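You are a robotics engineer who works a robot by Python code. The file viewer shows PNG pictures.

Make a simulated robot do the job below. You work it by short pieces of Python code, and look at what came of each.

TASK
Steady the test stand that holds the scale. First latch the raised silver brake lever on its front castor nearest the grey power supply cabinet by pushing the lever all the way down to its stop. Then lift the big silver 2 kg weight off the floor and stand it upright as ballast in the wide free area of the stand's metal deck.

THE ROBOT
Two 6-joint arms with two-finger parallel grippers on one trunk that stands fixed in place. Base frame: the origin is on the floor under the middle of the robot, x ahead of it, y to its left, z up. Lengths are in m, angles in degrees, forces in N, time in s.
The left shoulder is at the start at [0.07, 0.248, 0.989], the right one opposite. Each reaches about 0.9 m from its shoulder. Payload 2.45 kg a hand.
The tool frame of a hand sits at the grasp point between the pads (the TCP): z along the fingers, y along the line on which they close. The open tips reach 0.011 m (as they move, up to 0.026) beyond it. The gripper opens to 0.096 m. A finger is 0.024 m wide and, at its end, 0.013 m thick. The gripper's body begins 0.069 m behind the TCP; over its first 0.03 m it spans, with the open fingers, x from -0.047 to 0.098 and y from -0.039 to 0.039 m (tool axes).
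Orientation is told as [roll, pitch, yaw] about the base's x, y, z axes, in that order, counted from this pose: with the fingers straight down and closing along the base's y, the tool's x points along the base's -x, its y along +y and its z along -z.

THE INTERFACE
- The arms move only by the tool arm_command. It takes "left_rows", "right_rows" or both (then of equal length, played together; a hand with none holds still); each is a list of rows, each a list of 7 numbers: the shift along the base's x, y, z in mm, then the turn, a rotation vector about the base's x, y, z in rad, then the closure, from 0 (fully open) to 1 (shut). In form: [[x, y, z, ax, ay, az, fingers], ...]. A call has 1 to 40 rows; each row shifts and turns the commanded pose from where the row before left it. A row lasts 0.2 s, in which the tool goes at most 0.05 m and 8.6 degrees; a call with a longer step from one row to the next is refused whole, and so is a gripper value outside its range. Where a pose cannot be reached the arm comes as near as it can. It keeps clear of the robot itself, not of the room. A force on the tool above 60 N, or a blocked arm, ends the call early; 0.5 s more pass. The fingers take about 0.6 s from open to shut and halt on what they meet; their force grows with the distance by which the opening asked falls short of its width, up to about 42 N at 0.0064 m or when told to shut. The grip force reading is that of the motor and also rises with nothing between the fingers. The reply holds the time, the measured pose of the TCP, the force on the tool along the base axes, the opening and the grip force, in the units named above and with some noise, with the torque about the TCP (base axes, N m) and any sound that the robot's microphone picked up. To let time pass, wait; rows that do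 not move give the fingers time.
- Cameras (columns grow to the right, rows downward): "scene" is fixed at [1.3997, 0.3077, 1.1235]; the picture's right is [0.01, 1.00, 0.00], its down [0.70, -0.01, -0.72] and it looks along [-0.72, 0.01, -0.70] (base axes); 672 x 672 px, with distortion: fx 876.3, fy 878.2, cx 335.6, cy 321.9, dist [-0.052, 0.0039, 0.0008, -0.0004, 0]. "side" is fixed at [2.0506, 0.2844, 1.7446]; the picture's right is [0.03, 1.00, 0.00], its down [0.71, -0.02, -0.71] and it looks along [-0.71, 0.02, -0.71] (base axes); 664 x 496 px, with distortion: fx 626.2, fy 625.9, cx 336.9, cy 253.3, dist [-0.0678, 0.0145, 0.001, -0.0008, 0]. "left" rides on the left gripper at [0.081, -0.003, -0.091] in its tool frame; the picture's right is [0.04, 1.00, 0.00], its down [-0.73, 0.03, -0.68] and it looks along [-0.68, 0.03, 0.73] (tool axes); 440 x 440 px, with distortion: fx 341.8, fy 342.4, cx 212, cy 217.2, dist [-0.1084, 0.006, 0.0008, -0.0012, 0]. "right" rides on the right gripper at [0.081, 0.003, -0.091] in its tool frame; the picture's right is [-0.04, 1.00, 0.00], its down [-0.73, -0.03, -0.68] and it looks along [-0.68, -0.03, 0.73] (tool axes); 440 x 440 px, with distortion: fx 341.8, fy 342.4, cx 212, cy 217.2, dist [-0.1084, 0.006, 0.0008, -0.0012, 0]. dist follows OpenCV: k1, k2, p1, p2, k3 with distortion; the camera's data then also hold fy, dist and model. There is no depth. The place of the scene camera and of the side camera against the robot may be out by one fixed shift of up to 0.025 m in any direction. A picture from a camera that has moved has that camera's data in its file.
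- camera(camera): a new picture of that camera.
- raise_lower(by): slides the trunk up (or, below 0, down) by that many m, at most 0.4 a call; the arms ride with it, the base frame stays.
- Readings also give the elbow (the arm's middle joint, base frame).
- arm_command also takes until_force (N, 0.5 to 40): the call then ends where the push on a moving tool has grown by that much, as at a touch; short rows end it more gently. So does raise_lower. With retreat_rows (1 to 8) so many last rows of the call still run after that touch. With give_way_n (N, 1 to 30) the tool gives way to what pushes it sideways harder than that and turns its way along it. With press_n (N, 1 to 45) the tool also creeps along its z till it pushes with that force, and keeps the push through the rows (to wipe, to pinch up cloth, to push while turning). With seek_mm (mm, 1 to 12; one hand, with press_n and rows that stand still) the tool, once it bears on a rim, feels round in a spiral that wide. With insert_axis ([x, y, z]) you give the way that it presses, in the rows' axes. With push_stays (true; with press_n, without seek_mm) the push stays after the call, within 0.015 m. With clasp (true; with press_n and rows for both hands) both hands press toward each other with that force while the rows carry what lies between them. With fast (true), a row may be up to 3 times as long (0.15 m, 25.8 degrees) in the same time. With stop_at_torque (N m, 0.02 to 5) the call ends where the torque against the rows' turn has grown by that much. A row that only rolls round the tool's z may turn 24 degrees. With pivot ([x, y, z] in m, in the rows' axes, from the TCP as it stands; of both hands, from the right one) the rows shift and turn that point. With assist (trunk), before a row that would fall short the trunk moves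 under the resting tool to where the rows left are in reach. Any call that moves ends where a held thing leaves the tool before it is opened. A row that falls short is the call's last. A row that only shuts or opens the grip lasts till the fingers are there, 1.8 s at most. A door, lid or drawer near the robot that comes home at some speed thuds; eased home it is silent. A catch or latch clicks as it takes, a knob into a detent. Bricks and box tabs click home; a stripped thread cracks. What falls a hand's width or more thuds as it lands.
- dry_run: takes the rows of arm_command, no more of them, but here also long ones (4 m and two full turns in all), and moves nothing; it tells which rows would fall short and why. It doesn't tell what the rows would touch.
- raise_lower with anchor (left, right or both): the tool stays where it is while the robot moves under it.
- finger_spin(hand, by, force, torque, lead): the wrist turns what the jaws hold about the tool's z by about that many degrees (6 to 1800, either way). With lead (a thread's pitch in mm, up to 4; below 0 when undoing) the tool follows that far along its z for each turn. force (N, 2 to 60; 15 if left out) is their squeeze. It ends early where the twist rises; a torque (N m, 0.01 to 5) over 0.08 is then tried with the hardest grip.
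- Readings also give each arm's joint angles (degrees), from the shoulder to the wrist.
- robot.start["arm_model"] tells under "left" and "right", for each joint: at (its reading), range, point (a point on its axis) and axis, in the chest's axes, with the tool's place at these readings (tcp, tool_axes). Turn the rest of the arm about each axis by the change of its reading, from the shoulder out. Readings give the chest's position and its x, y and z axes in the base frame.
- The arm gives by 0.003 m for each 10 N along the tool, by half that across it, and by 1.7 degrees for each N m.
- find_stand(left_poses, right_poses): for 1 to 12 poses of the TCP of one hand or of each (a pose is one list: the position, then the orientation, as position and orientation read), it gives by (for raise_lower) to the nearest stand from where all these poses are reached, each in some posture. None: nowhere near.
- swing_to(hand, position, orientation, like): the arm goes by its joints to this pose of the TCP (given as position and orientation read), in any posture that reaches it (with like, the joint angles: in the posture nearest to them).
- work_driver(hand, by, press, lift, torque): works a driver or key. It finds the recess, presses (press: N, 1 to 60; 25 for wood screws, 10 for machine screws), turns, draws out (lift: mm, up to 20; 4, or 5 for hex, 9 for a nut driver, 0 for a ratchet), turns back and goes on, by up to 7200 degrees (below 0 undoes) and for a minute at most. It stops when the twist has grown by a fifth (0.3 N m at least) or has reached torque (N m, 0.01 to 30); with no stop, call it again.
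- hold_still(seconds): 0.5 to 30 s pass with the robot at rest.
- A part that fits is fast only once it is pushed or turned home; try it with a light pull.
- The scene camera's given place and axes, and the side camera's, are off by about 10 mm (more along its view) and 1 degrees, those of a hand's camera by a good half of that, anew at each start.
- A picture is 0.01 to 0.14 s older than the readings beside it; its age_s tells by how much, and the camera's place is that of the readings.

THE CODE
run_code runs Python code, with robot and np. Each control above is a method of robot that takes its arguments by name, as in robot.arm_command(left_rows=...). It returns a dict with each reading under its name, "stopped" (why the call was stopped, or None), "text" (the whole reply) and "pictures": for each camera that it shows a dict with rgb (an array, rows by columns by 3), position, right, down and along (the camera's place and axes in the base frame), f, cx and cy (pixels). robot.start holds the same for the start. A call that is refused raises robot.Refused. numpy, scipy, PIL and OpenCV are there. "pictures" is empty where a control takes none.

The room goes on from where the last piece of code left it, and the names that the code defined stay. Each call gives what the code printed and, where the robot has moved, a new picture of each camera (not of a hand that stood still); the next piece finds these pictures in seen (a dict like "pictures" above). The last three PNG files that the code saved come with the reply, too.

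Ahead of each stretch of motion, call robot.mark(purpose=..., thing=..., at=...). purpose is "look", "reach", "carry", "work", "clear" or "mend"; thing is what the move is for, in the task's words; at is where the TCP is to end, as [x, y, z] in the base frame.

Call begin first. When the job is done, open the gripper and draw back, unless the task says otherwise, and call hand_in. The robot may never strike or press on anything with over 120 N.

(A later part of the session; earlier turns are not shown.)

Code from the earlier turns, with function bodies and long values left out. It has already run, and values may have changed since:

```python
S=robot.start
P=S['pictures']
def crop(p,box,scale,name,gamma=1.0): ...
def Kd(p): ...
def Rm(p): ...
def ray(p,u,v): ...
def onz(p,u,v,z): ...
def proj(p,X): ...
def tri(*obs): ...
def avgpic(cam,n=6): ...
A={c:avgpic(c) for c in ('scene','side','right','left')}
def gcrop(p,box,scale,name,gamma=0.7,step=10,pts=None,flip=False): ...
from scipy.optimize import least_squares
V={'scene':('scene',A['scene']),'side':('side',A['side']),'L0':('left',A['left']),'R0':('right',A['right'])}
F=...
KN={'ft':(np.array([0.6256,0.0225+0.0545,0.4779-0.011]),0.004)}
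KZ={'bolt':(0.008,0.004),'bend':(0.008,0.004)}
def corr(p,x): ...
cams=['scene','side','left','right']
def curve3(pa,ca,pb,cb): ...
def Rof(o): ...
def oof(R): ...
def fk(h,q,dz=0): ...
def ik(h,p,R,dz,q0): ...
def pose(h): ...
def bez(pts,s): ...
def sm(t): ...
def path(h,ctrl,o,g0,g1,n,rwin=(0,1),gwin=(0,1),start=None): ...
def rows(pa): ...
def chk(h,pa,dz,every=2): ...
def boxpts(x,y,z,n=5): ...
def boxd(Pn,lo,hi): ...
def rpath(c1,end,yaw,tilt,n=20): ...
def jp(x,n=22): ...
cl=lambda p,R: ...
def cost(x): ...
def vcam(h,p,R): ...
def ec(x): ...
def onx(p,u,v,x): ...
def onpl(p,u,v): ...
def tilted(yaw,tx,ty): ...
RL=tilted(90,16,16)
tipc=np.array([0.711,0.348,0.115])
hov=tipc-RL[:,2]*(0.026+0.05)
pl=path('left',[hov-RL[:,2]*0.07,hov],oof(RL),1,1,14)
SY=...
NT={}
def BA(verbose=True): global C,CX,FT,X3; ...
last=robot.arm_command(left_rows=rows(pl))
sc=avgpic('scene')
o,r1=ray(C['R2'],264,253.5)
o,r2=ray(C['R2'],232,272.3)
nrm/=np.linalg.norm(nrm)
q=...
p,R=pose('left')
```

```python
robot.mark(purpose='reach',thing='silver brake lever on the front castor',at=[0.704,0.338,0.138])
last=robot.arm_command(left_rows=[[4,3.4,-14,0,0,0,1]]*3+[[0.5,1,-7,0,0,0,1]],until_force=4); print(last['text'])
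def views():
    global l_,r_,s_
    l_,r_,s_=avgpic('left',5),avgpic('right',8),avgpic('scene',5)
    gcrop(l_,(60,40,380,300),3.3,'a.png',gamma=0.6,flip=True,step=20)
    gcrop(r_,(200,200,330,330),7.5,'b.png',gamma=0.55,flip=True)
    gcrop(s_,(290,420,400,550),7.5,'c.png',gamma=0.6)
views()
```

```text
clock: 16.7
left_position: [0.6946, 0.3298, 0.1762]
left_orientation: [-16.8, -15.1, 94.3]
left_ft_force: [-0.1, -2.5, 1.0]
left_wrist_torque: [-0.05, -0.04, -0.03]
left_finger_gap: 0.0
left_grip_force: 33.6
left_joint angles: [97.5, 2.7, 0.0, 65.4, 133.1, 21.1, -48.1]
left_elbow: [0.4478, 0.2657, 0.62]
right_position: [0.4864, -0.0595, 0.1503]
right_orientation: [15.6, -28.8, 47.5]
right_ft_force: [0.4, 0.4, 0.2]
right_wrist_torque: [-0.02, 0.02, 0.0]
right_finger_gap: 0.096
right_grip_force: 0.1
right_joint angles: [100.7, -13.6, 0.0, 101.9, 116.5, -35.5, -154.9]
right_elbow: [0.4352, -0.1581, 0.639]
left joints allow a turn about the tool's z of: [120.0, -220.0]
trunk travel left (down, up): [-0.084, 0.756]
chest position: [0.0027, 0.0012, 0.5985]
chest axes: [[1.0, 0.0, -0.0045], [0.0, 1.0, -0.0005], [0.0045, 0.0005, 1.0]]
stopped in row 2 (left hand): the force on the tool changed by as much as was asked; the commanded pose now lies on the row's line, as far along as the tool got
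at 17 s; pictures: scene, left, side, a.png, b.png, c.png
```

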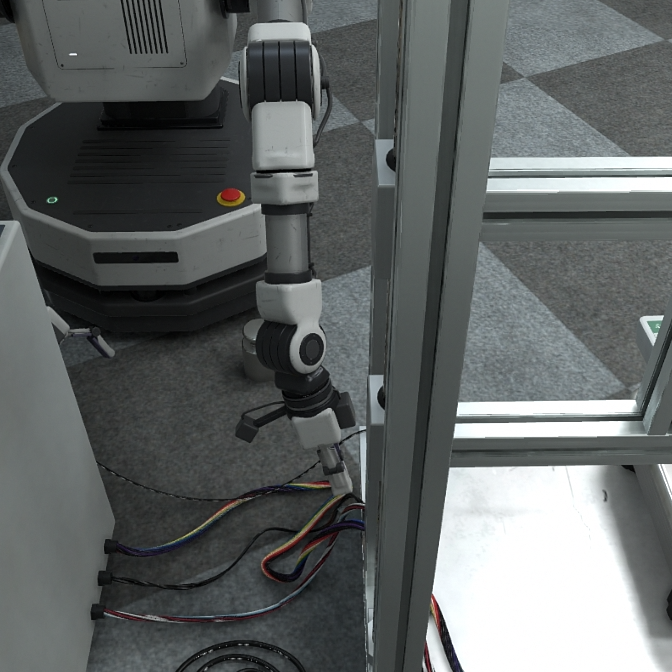

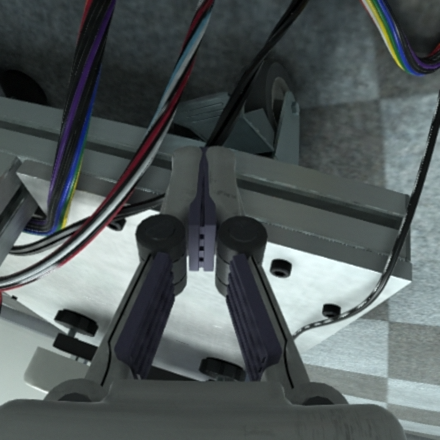

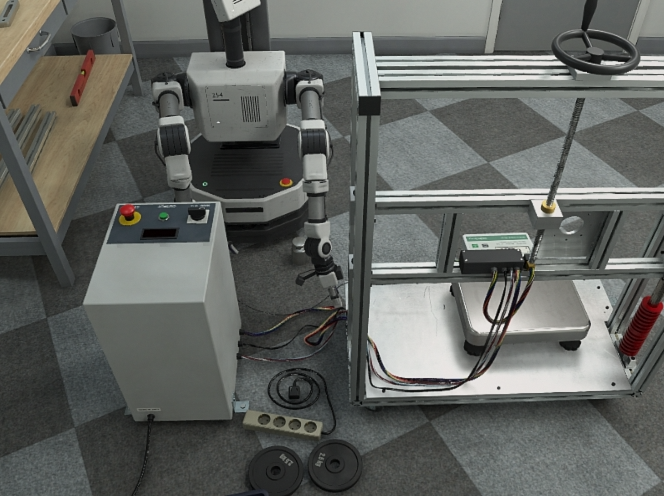

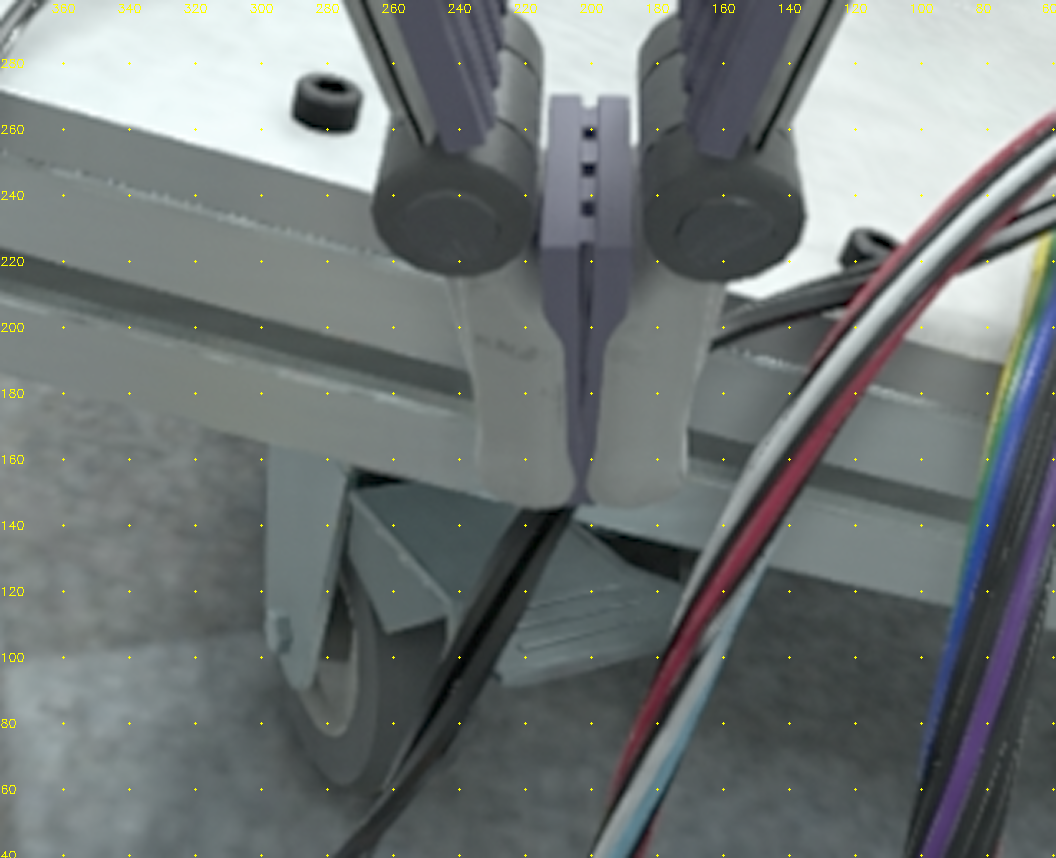

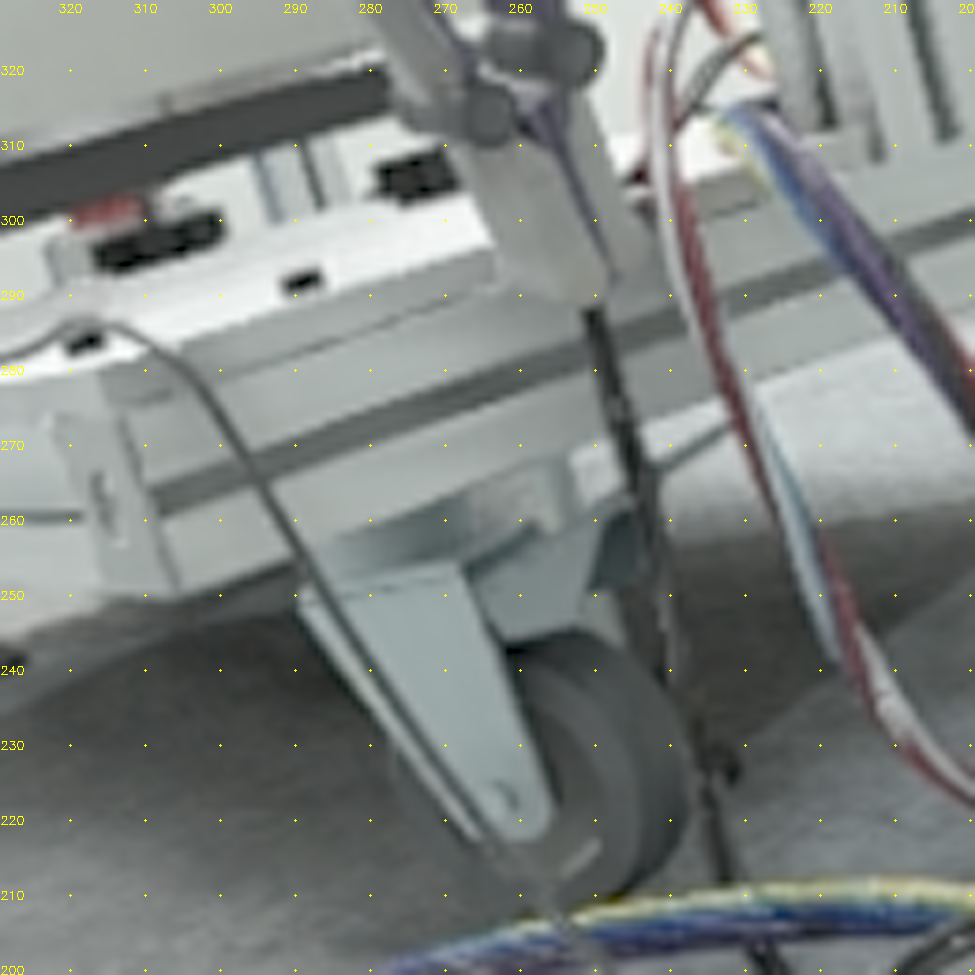

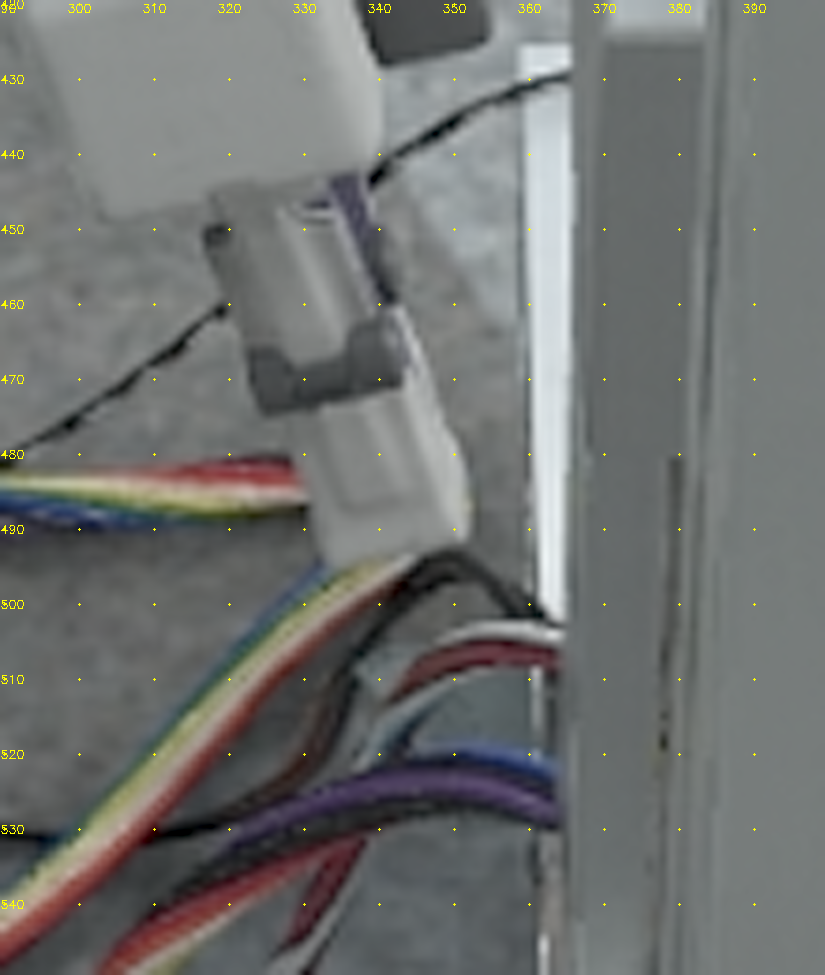

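```python
p,R=pose('left'); tz=RL[:,2]*0.026
from scipy.interpolate import PchipInterpolator
W=np.array([p+tz,[0.686,0.337,0.149],[0.677,0.341,0.136],[0.680,0.344,0.125],[0.692,0.3445,0.1225],[0.710,0.3445,0.1225]])-tz
d=np.r_[0,np.cumsum(np.linalg.norm(np.diff(W,axis=0),axis=1))]; Q=PchipInterpolator(d,W)(np.linspace(0,d[-1],17))
robot.mark(purpose='reach',thing='silver brake lever on the front castor',at=W[-1].tolist())
last=robot.arm_command(left_rows=[[*(s*1000),0,0,0,1] for s in np.diff(Q,axis=0)],until_force=7); print(last['text'])
views()
```

```text
clock: 20.0
left_position: [0.6812, 0.3369, 0.1458]
left_orientation: [-16.8, -15.0, 94.3]
left_ft_force: [0.2, 0.1, 0.2]
left_wrist_torque: [-0.02, 0.01, 0.0]
left_finger_gap: 0.0
left_grip_force: 33.9
left_joint angles: [94.4, 3.6, 0.0, 65.2, 127.5, 18.9, -42.8]
left_elbow: [0.4448, 0.272, 0.5939]
right_position: [0.4865, -0.0593, 0.1503]
right_orientation: [15.6, -28.8, 47.5]
right_ft_force: [-0.5, 0.3, 0.6]
right_wrist_torque: [-0.02, 0.02, 0.04]
right_finger_gap: 0.096
right_grip_force: 0.1
right_joint angles: [100.7, -13.6, 0.0, 101.9, 116.5, -35.5, -154.9]
right_elbow: [0.4352, -0.1581, 0.639]
left joints allow a turn about the tool's z of: [130.0, -210.0]
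trunk travel left (down, up): [-0.084, 0.756]
chest position: [0.0028, 0.0013, 0.5985]
chest axes: [[1.0, 0.0001, -0.0047], [-0.0001, 1.0, -0.0007], [0.0047, 0.0007, 1.0]]
stopped in row 14 (left hand): the force on the tool changed by as much as was asked; the commanded pose now lies on the row's line, as far along as the tool got
at 20 s; pictures: scene, left, side, a.png, b.png, c.png
```

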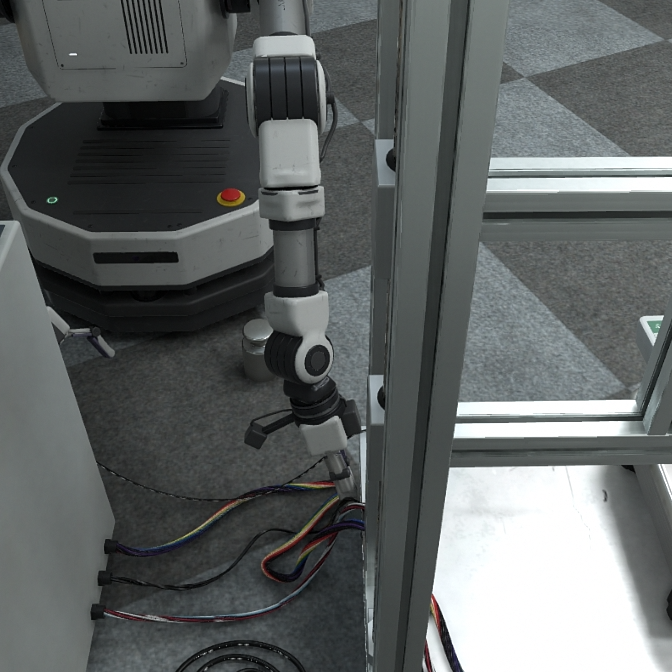

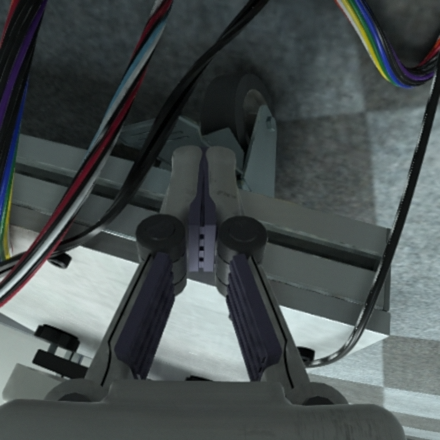

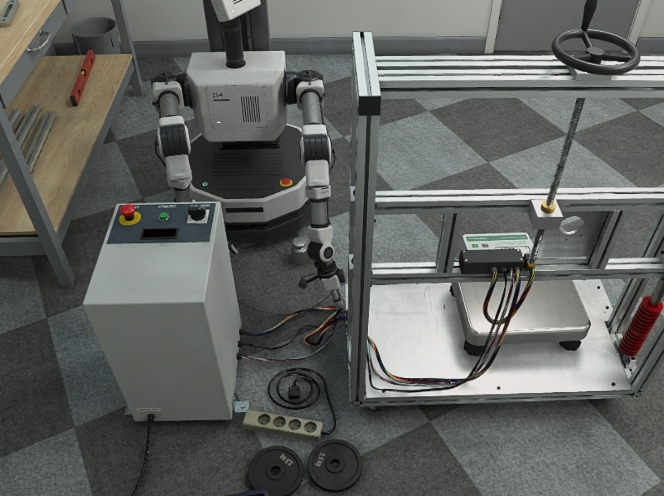

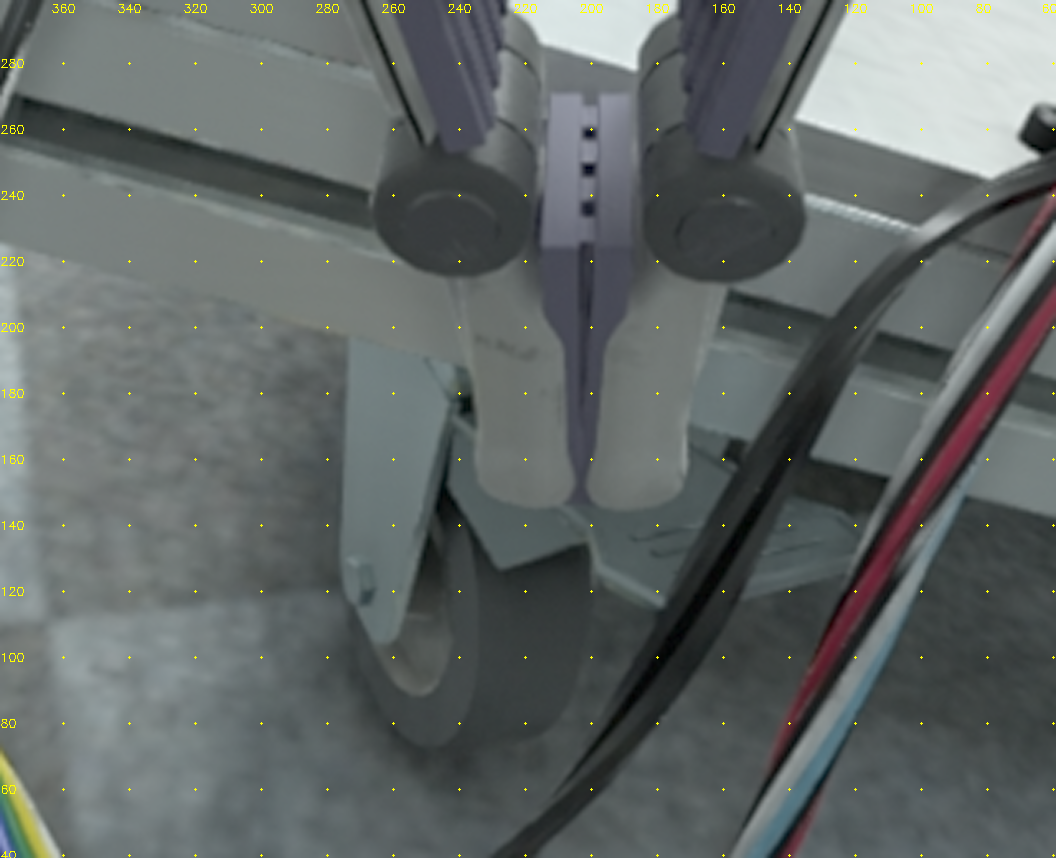

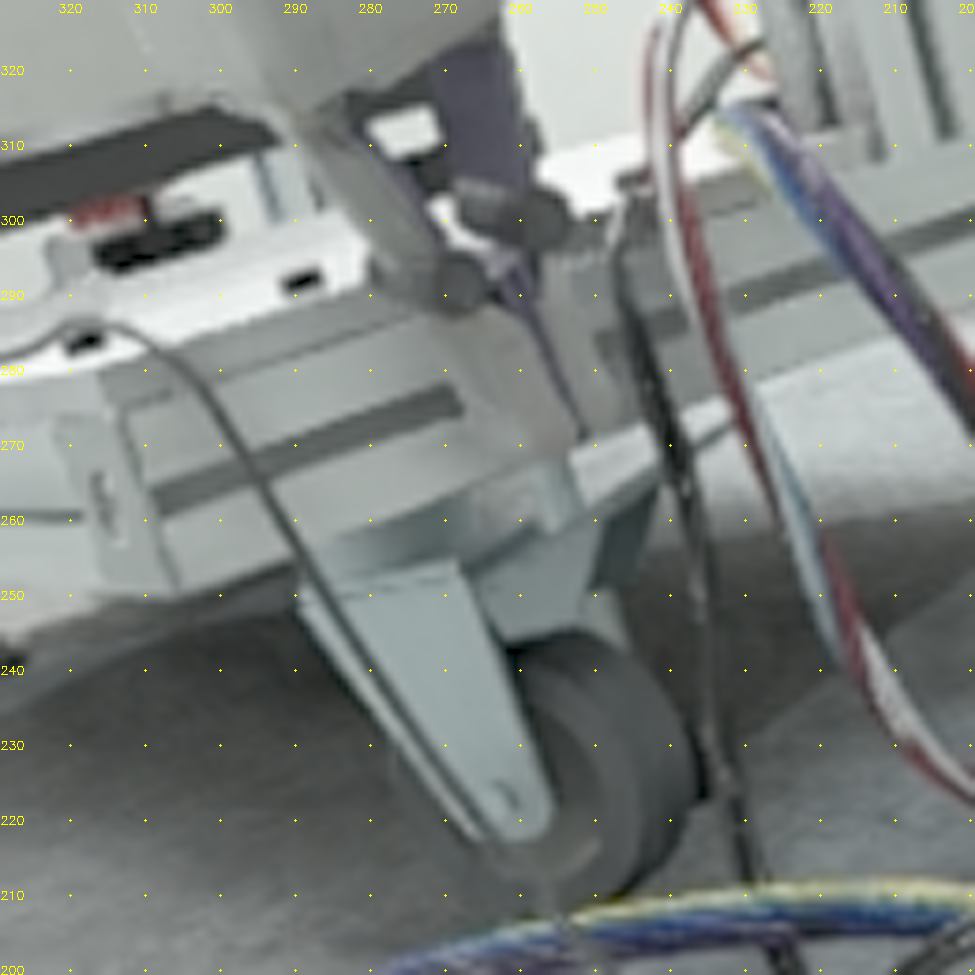

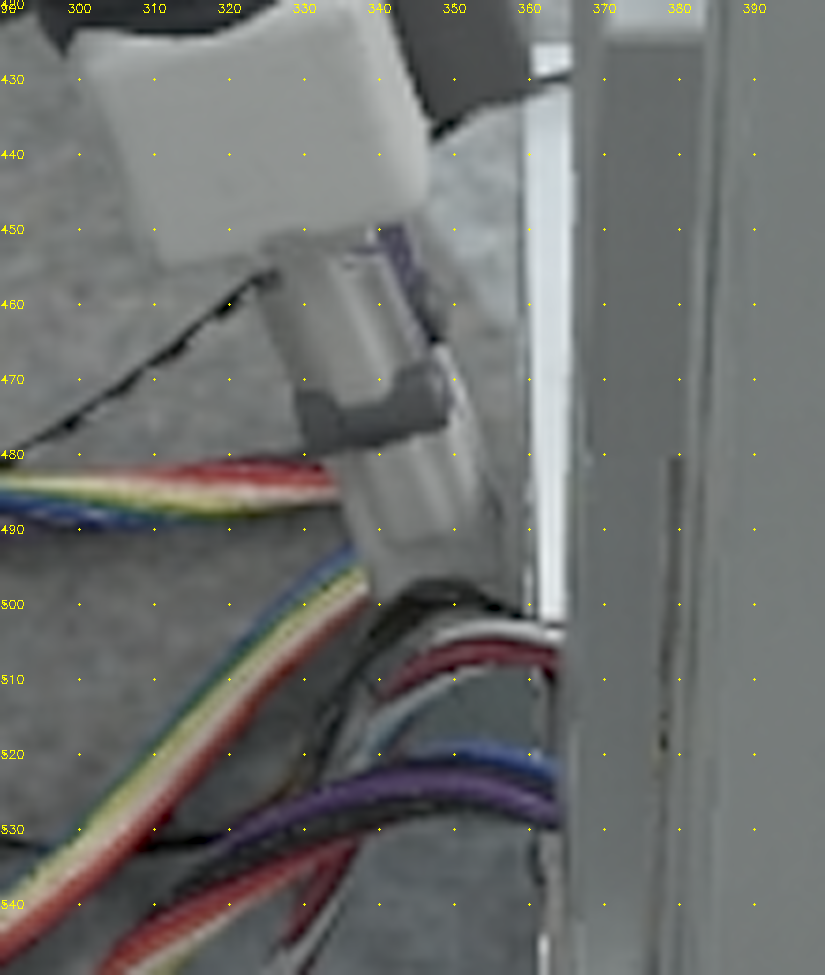

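```python
robot.mark(purpose='reach',thing='silver brake lever on the front castor',at=[0.702,0.338,0.139])
last=robot.arm_command(left_rows=[[5,0.2,0,0,0,0,1]]*3+[[4,0.2,-1,0,0,0,1],[2,0.3,-3,0,0,0,1],[0,0.7,-4,0,0,0,1]],until_force=7); print(last['text'])
views()
```

```text
clock: 21.6
left_position: [0.7034, 0.3401, 0.1381]
left_orientation: [-16.8, -15.0, 94.3]
left_ft_force: [-0.1, 0.4, 1.3]
left_wrist_torque: [-0.03, -0.03, 0.0]
left_finger_gap: 0.0
left_grip_force: 33.9
left_joint angles: [90.6, 3.5, 0.0, 56.4, 138.0, 22.3, -53.8]
left_elbow: [0.4462, 0.2722, 0.5732]
right_position: [0.4863, -0.0595, 0.1504]
right_orientation: [15.5, -28.8, 47.5]
right_ft_force: [-0.6, -0.5, -0.9]
right_wrist_torque: [0.0, 0.0, 0.01]
right_finger_gap: 0.096
right_grip_force: 0.0
right_joint angles: [100.7, -13.6, 0.0, 101.9, 116.5, -35.5, -155.0]
right_elbow: [0.4352, -0.1581, 0.639]
left joints allow a turn about the tool's z of: [120.0, -220.0]
trunk travel left (down, up): [-0.084, 0.756]
chest position: [0.0027, 0.0013, 0.5986]
chest axes: [[1.0, 0.0, -0.0046], [0.0, 1.0, -0.0006], [0.0046, 0.0006, 1.0]]
at 22 s; pictures: scene, left, side, a.png, b.png, c.png
```

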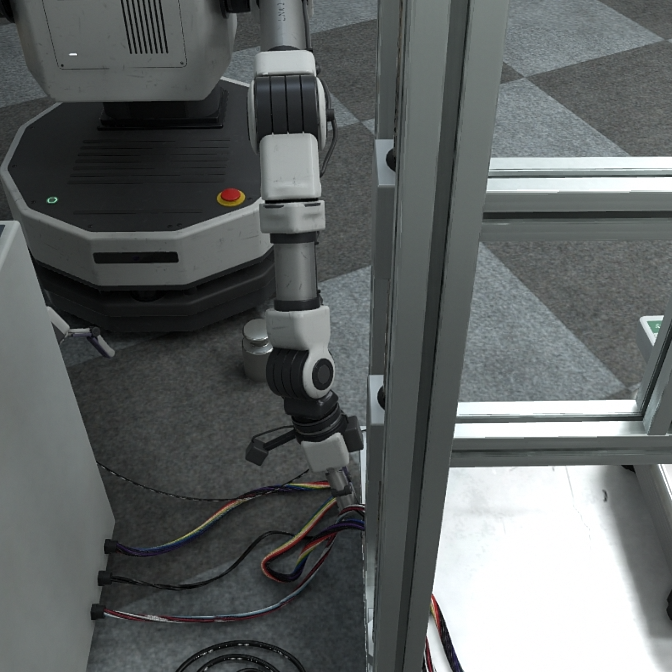

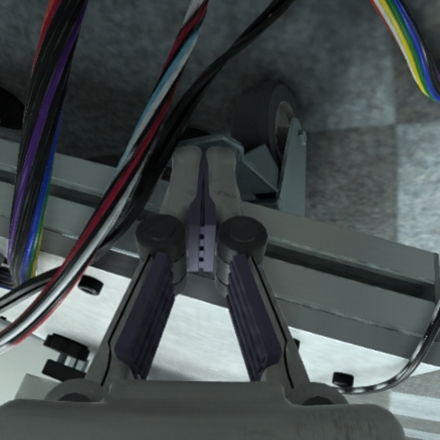

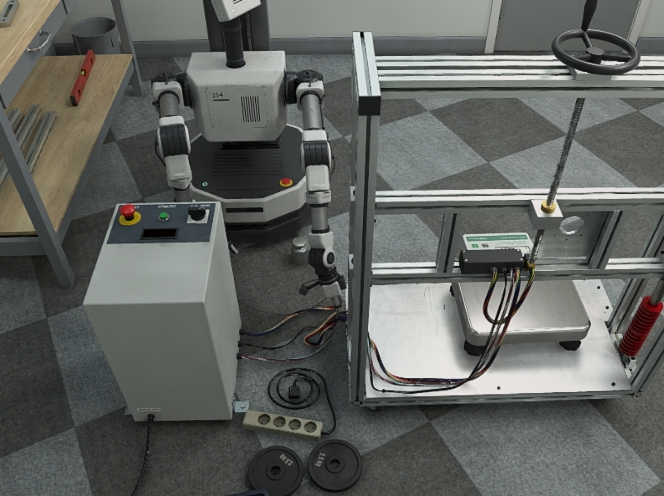

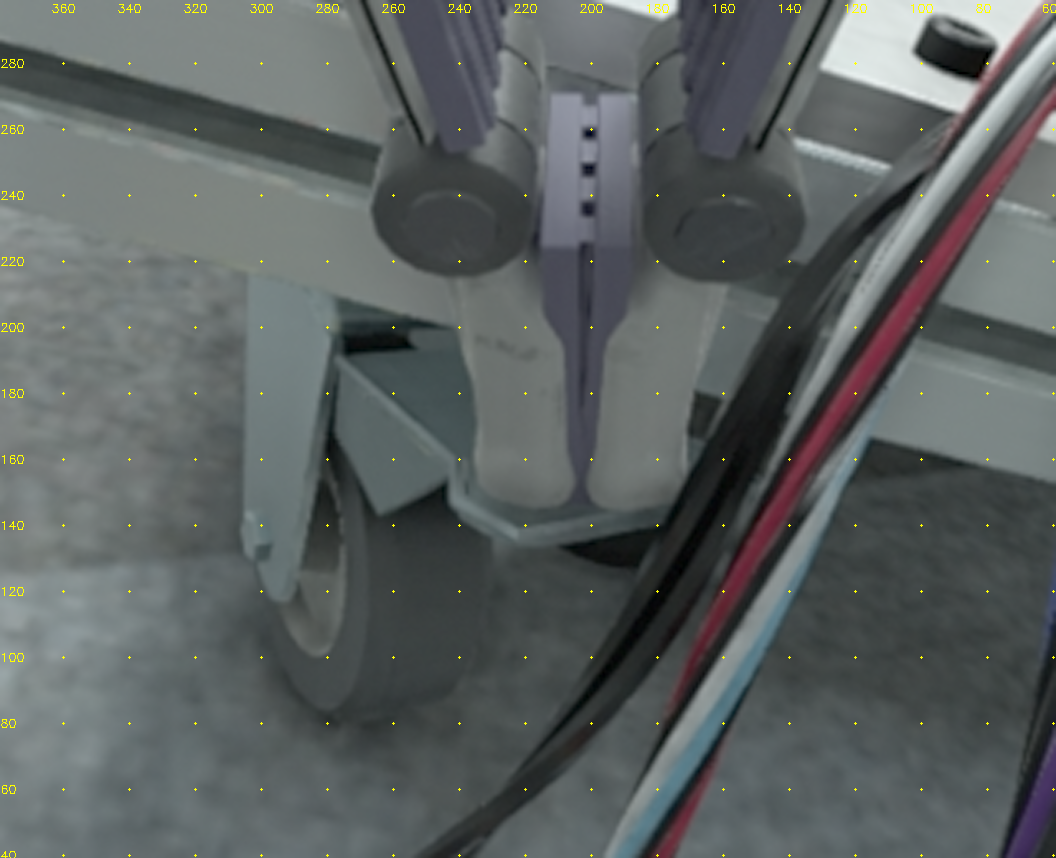

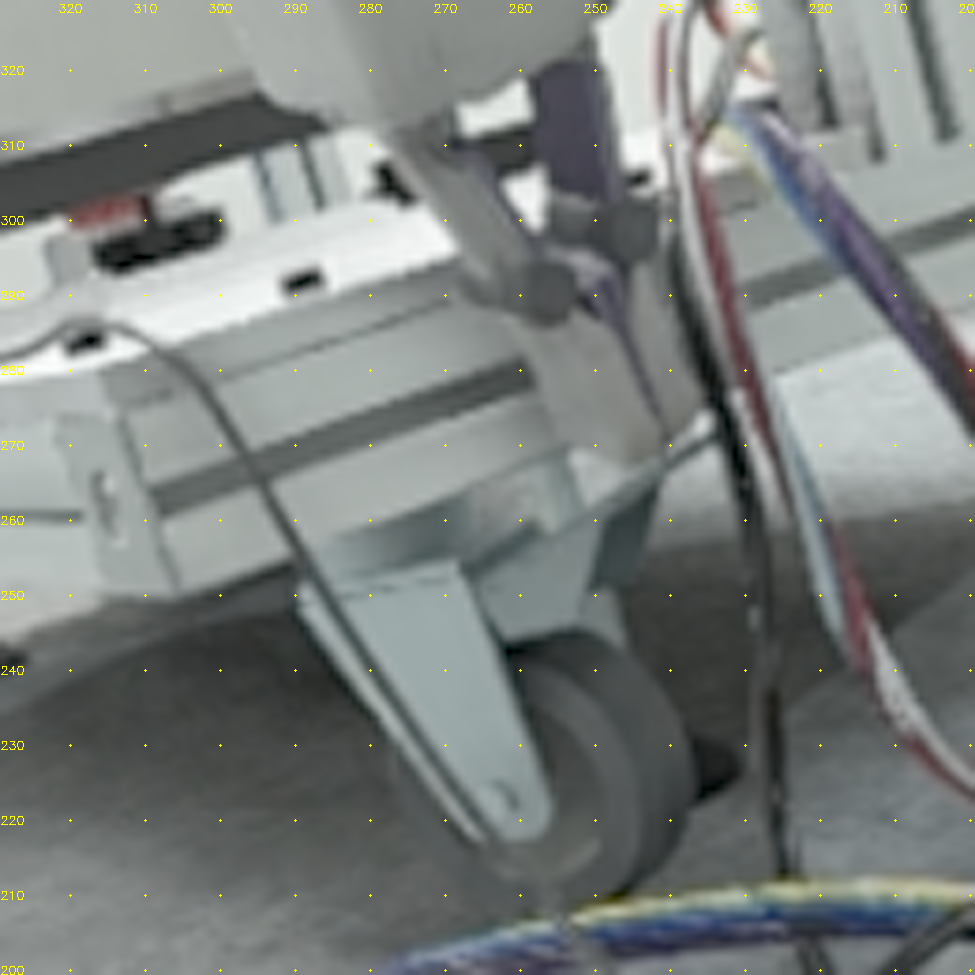

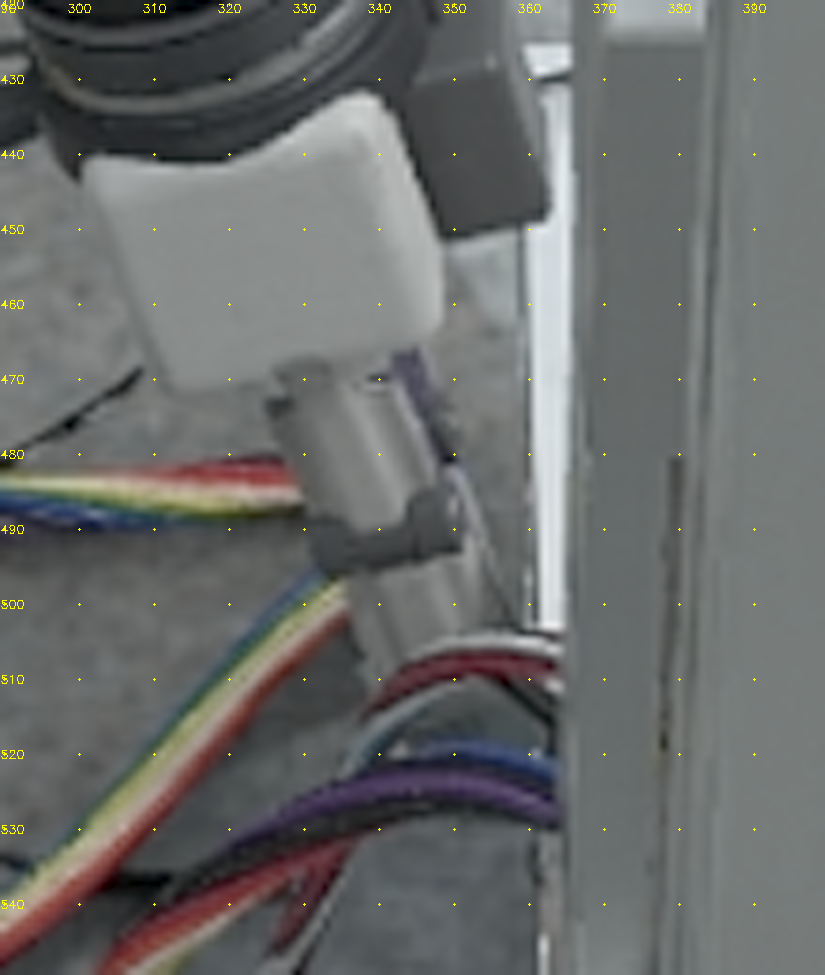

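```python
robot.mark(purpose='work',thing='silver brake lever on the front castor',at=[0.703,0.340,0.105])
last=robot.arm_command(left_rows=[[0,0,-4,0,0,0,1]]*10,until_force=34); print(last['text'])
views()
```

```text
clock: 24.2
left_position: [0.7031, 0.3402, 0.1171]
left_orientation: [-16.7, -15.1, 94.3]
left_ft_force: [-2.3, 2.2, 7.8]
left_wrist_torque: [0.0, 0.1, -0.03]
left_finger_gap: 0.0
left_grip_force: 34.2
left_joint angles: [87.0, 3.5, 0.0, 52.2, 139.7, 22.8, -55.5]
left_elbow: [0.4433, 0.2728, 0.5478]
right_position: [0.4856, -0.0602, 0.1497]
right_orientation: [15.6, -29.0, 47.5]
right_ft_force: [1.0, -0.3, 0.2]
right_wrist_torque: [0.01, 0.0, 0.03]
right_finger_gap: 0.096
right_grip_force: 0.1
right_joint angles: [100.7, -13.5, 0.0, 101.9, 116.4, -35.5, -154.8]
right_elbow: [0.4352, -0.1581, 0.639]
left joints allow a turn about the tool's z of: [110.0, -230.0]
trunk travel left (down, up): [-0.084, 0.756]
chest position: [0.0024, 0.0011, 0.5981]
chest axes: [[1.0, -0.0005, -0.0037], [0.0005, 1.0, -0.0002], [0.0037, 0.0002, 1.0]]
heard: click
stopped in row 10 (left hand): the force on the tool changed by as much as was asked; the commanded pose now lies on the row's line, as far along as the tool got
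at 24 s; pictures: scene, left, side, a.png, b.png, c.png
```

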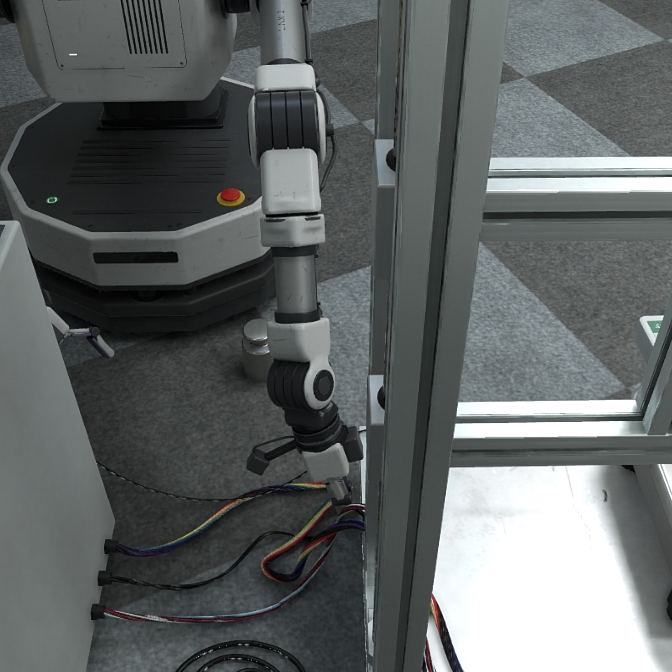

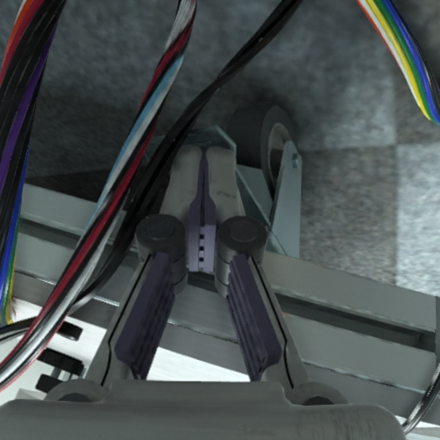

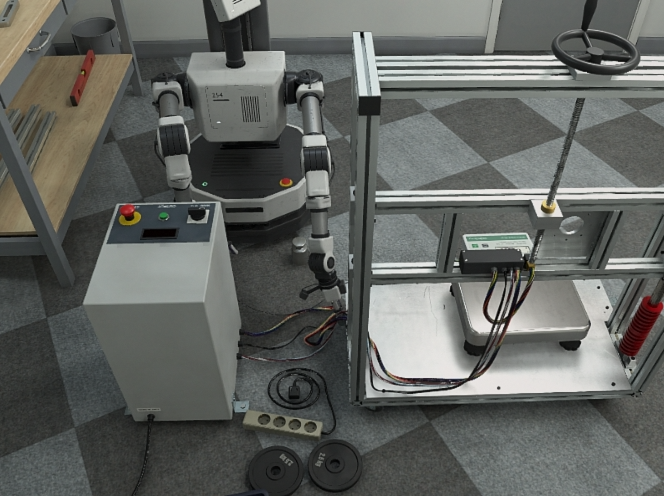

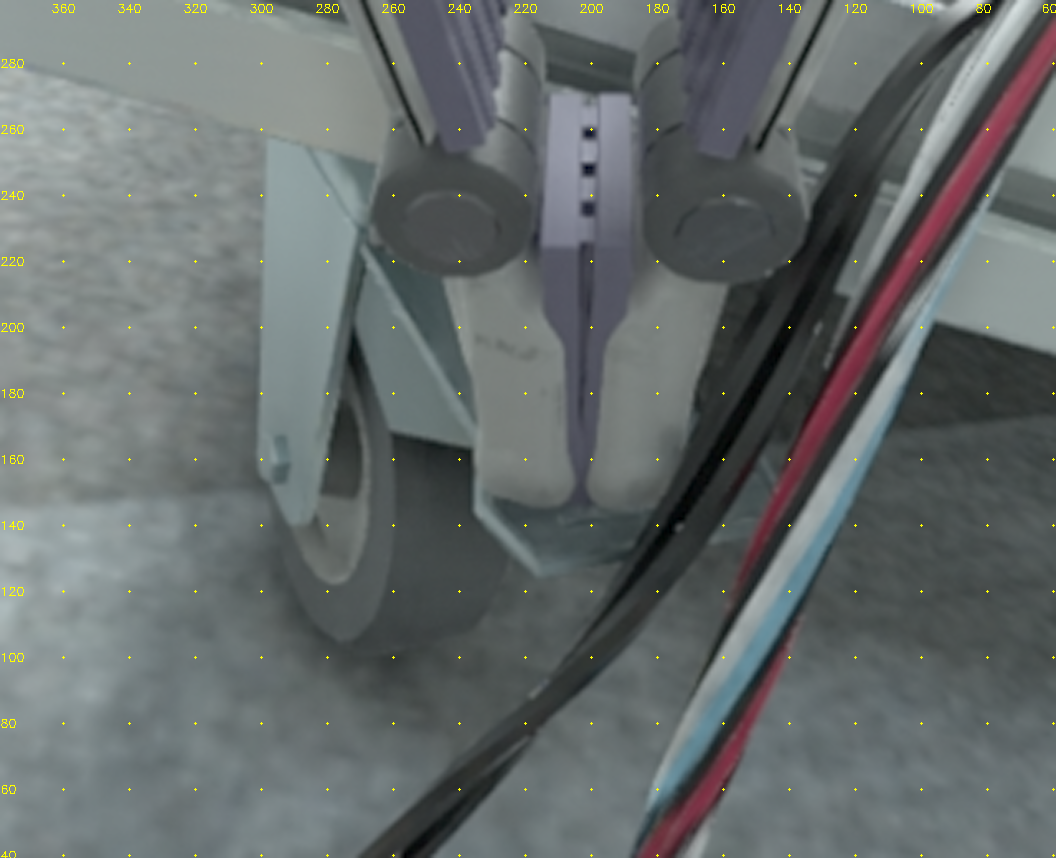

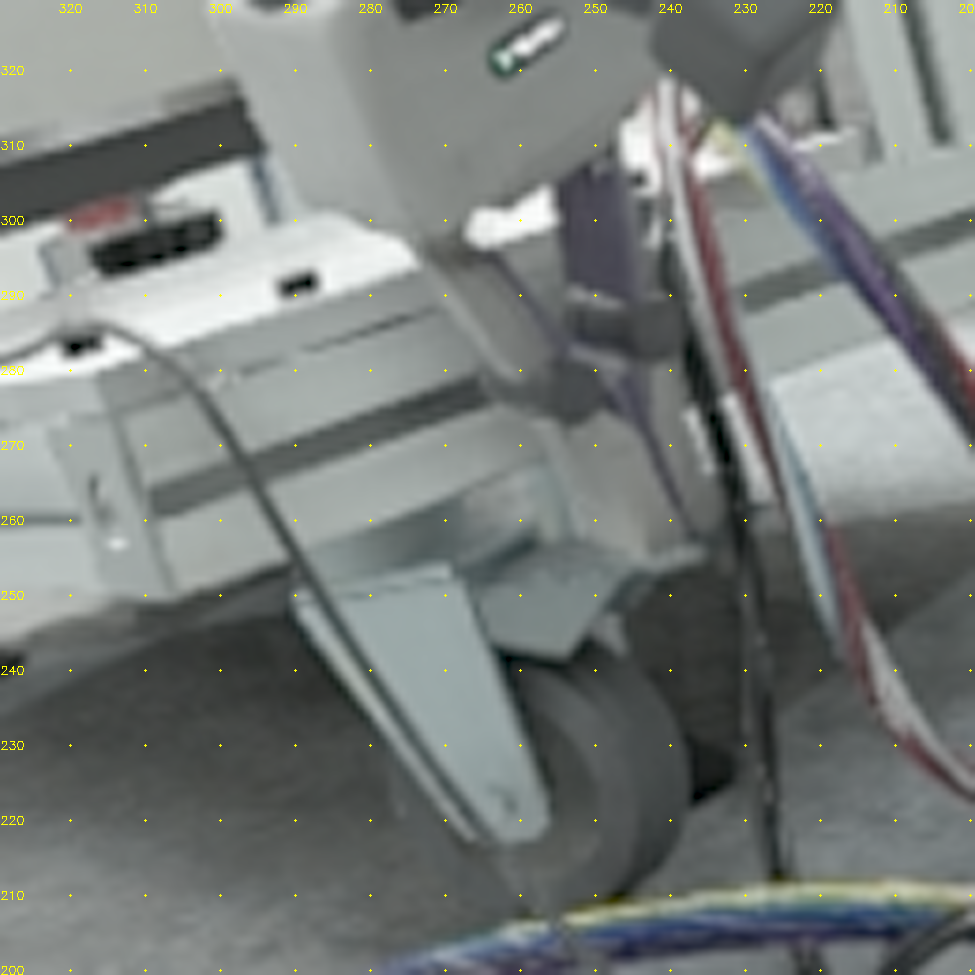

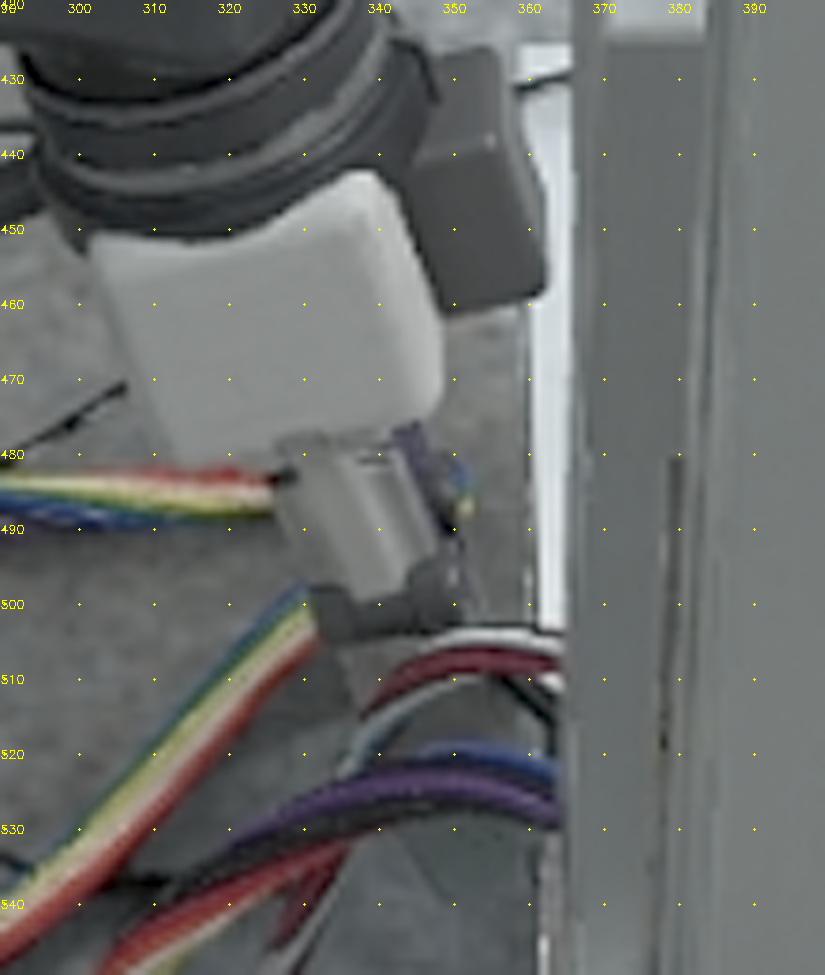

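```python
th=np.linspace(0,2*np.pi,24,endpoint=False)
def circ(c,r,z): return np.c_[c[0]+r*np.cos(th),c[1]+r*np.sin(th),np.full(len(th),z)]
wc=X3['wt'][:2]
M=np.vstack([circ(wc,0.0315,0),circ(wc,0.0315,0.070),circ(wc,0.026,0.095)])
gcrop(A['scene'],(225,305,295,395),10,'a.png',pts=proj(C['scene'],M))
gcrop(A['left'],(35,0,125,85),10,'b.png',pts=proj(C['L0'],M),flip=True)
gcrop(V['R2'][1],(110,230,210,340),8,'c.png',gamma=0.55,flip=True)
```

```text
at 24 s; pictures: a.png, b.png, c.png
```

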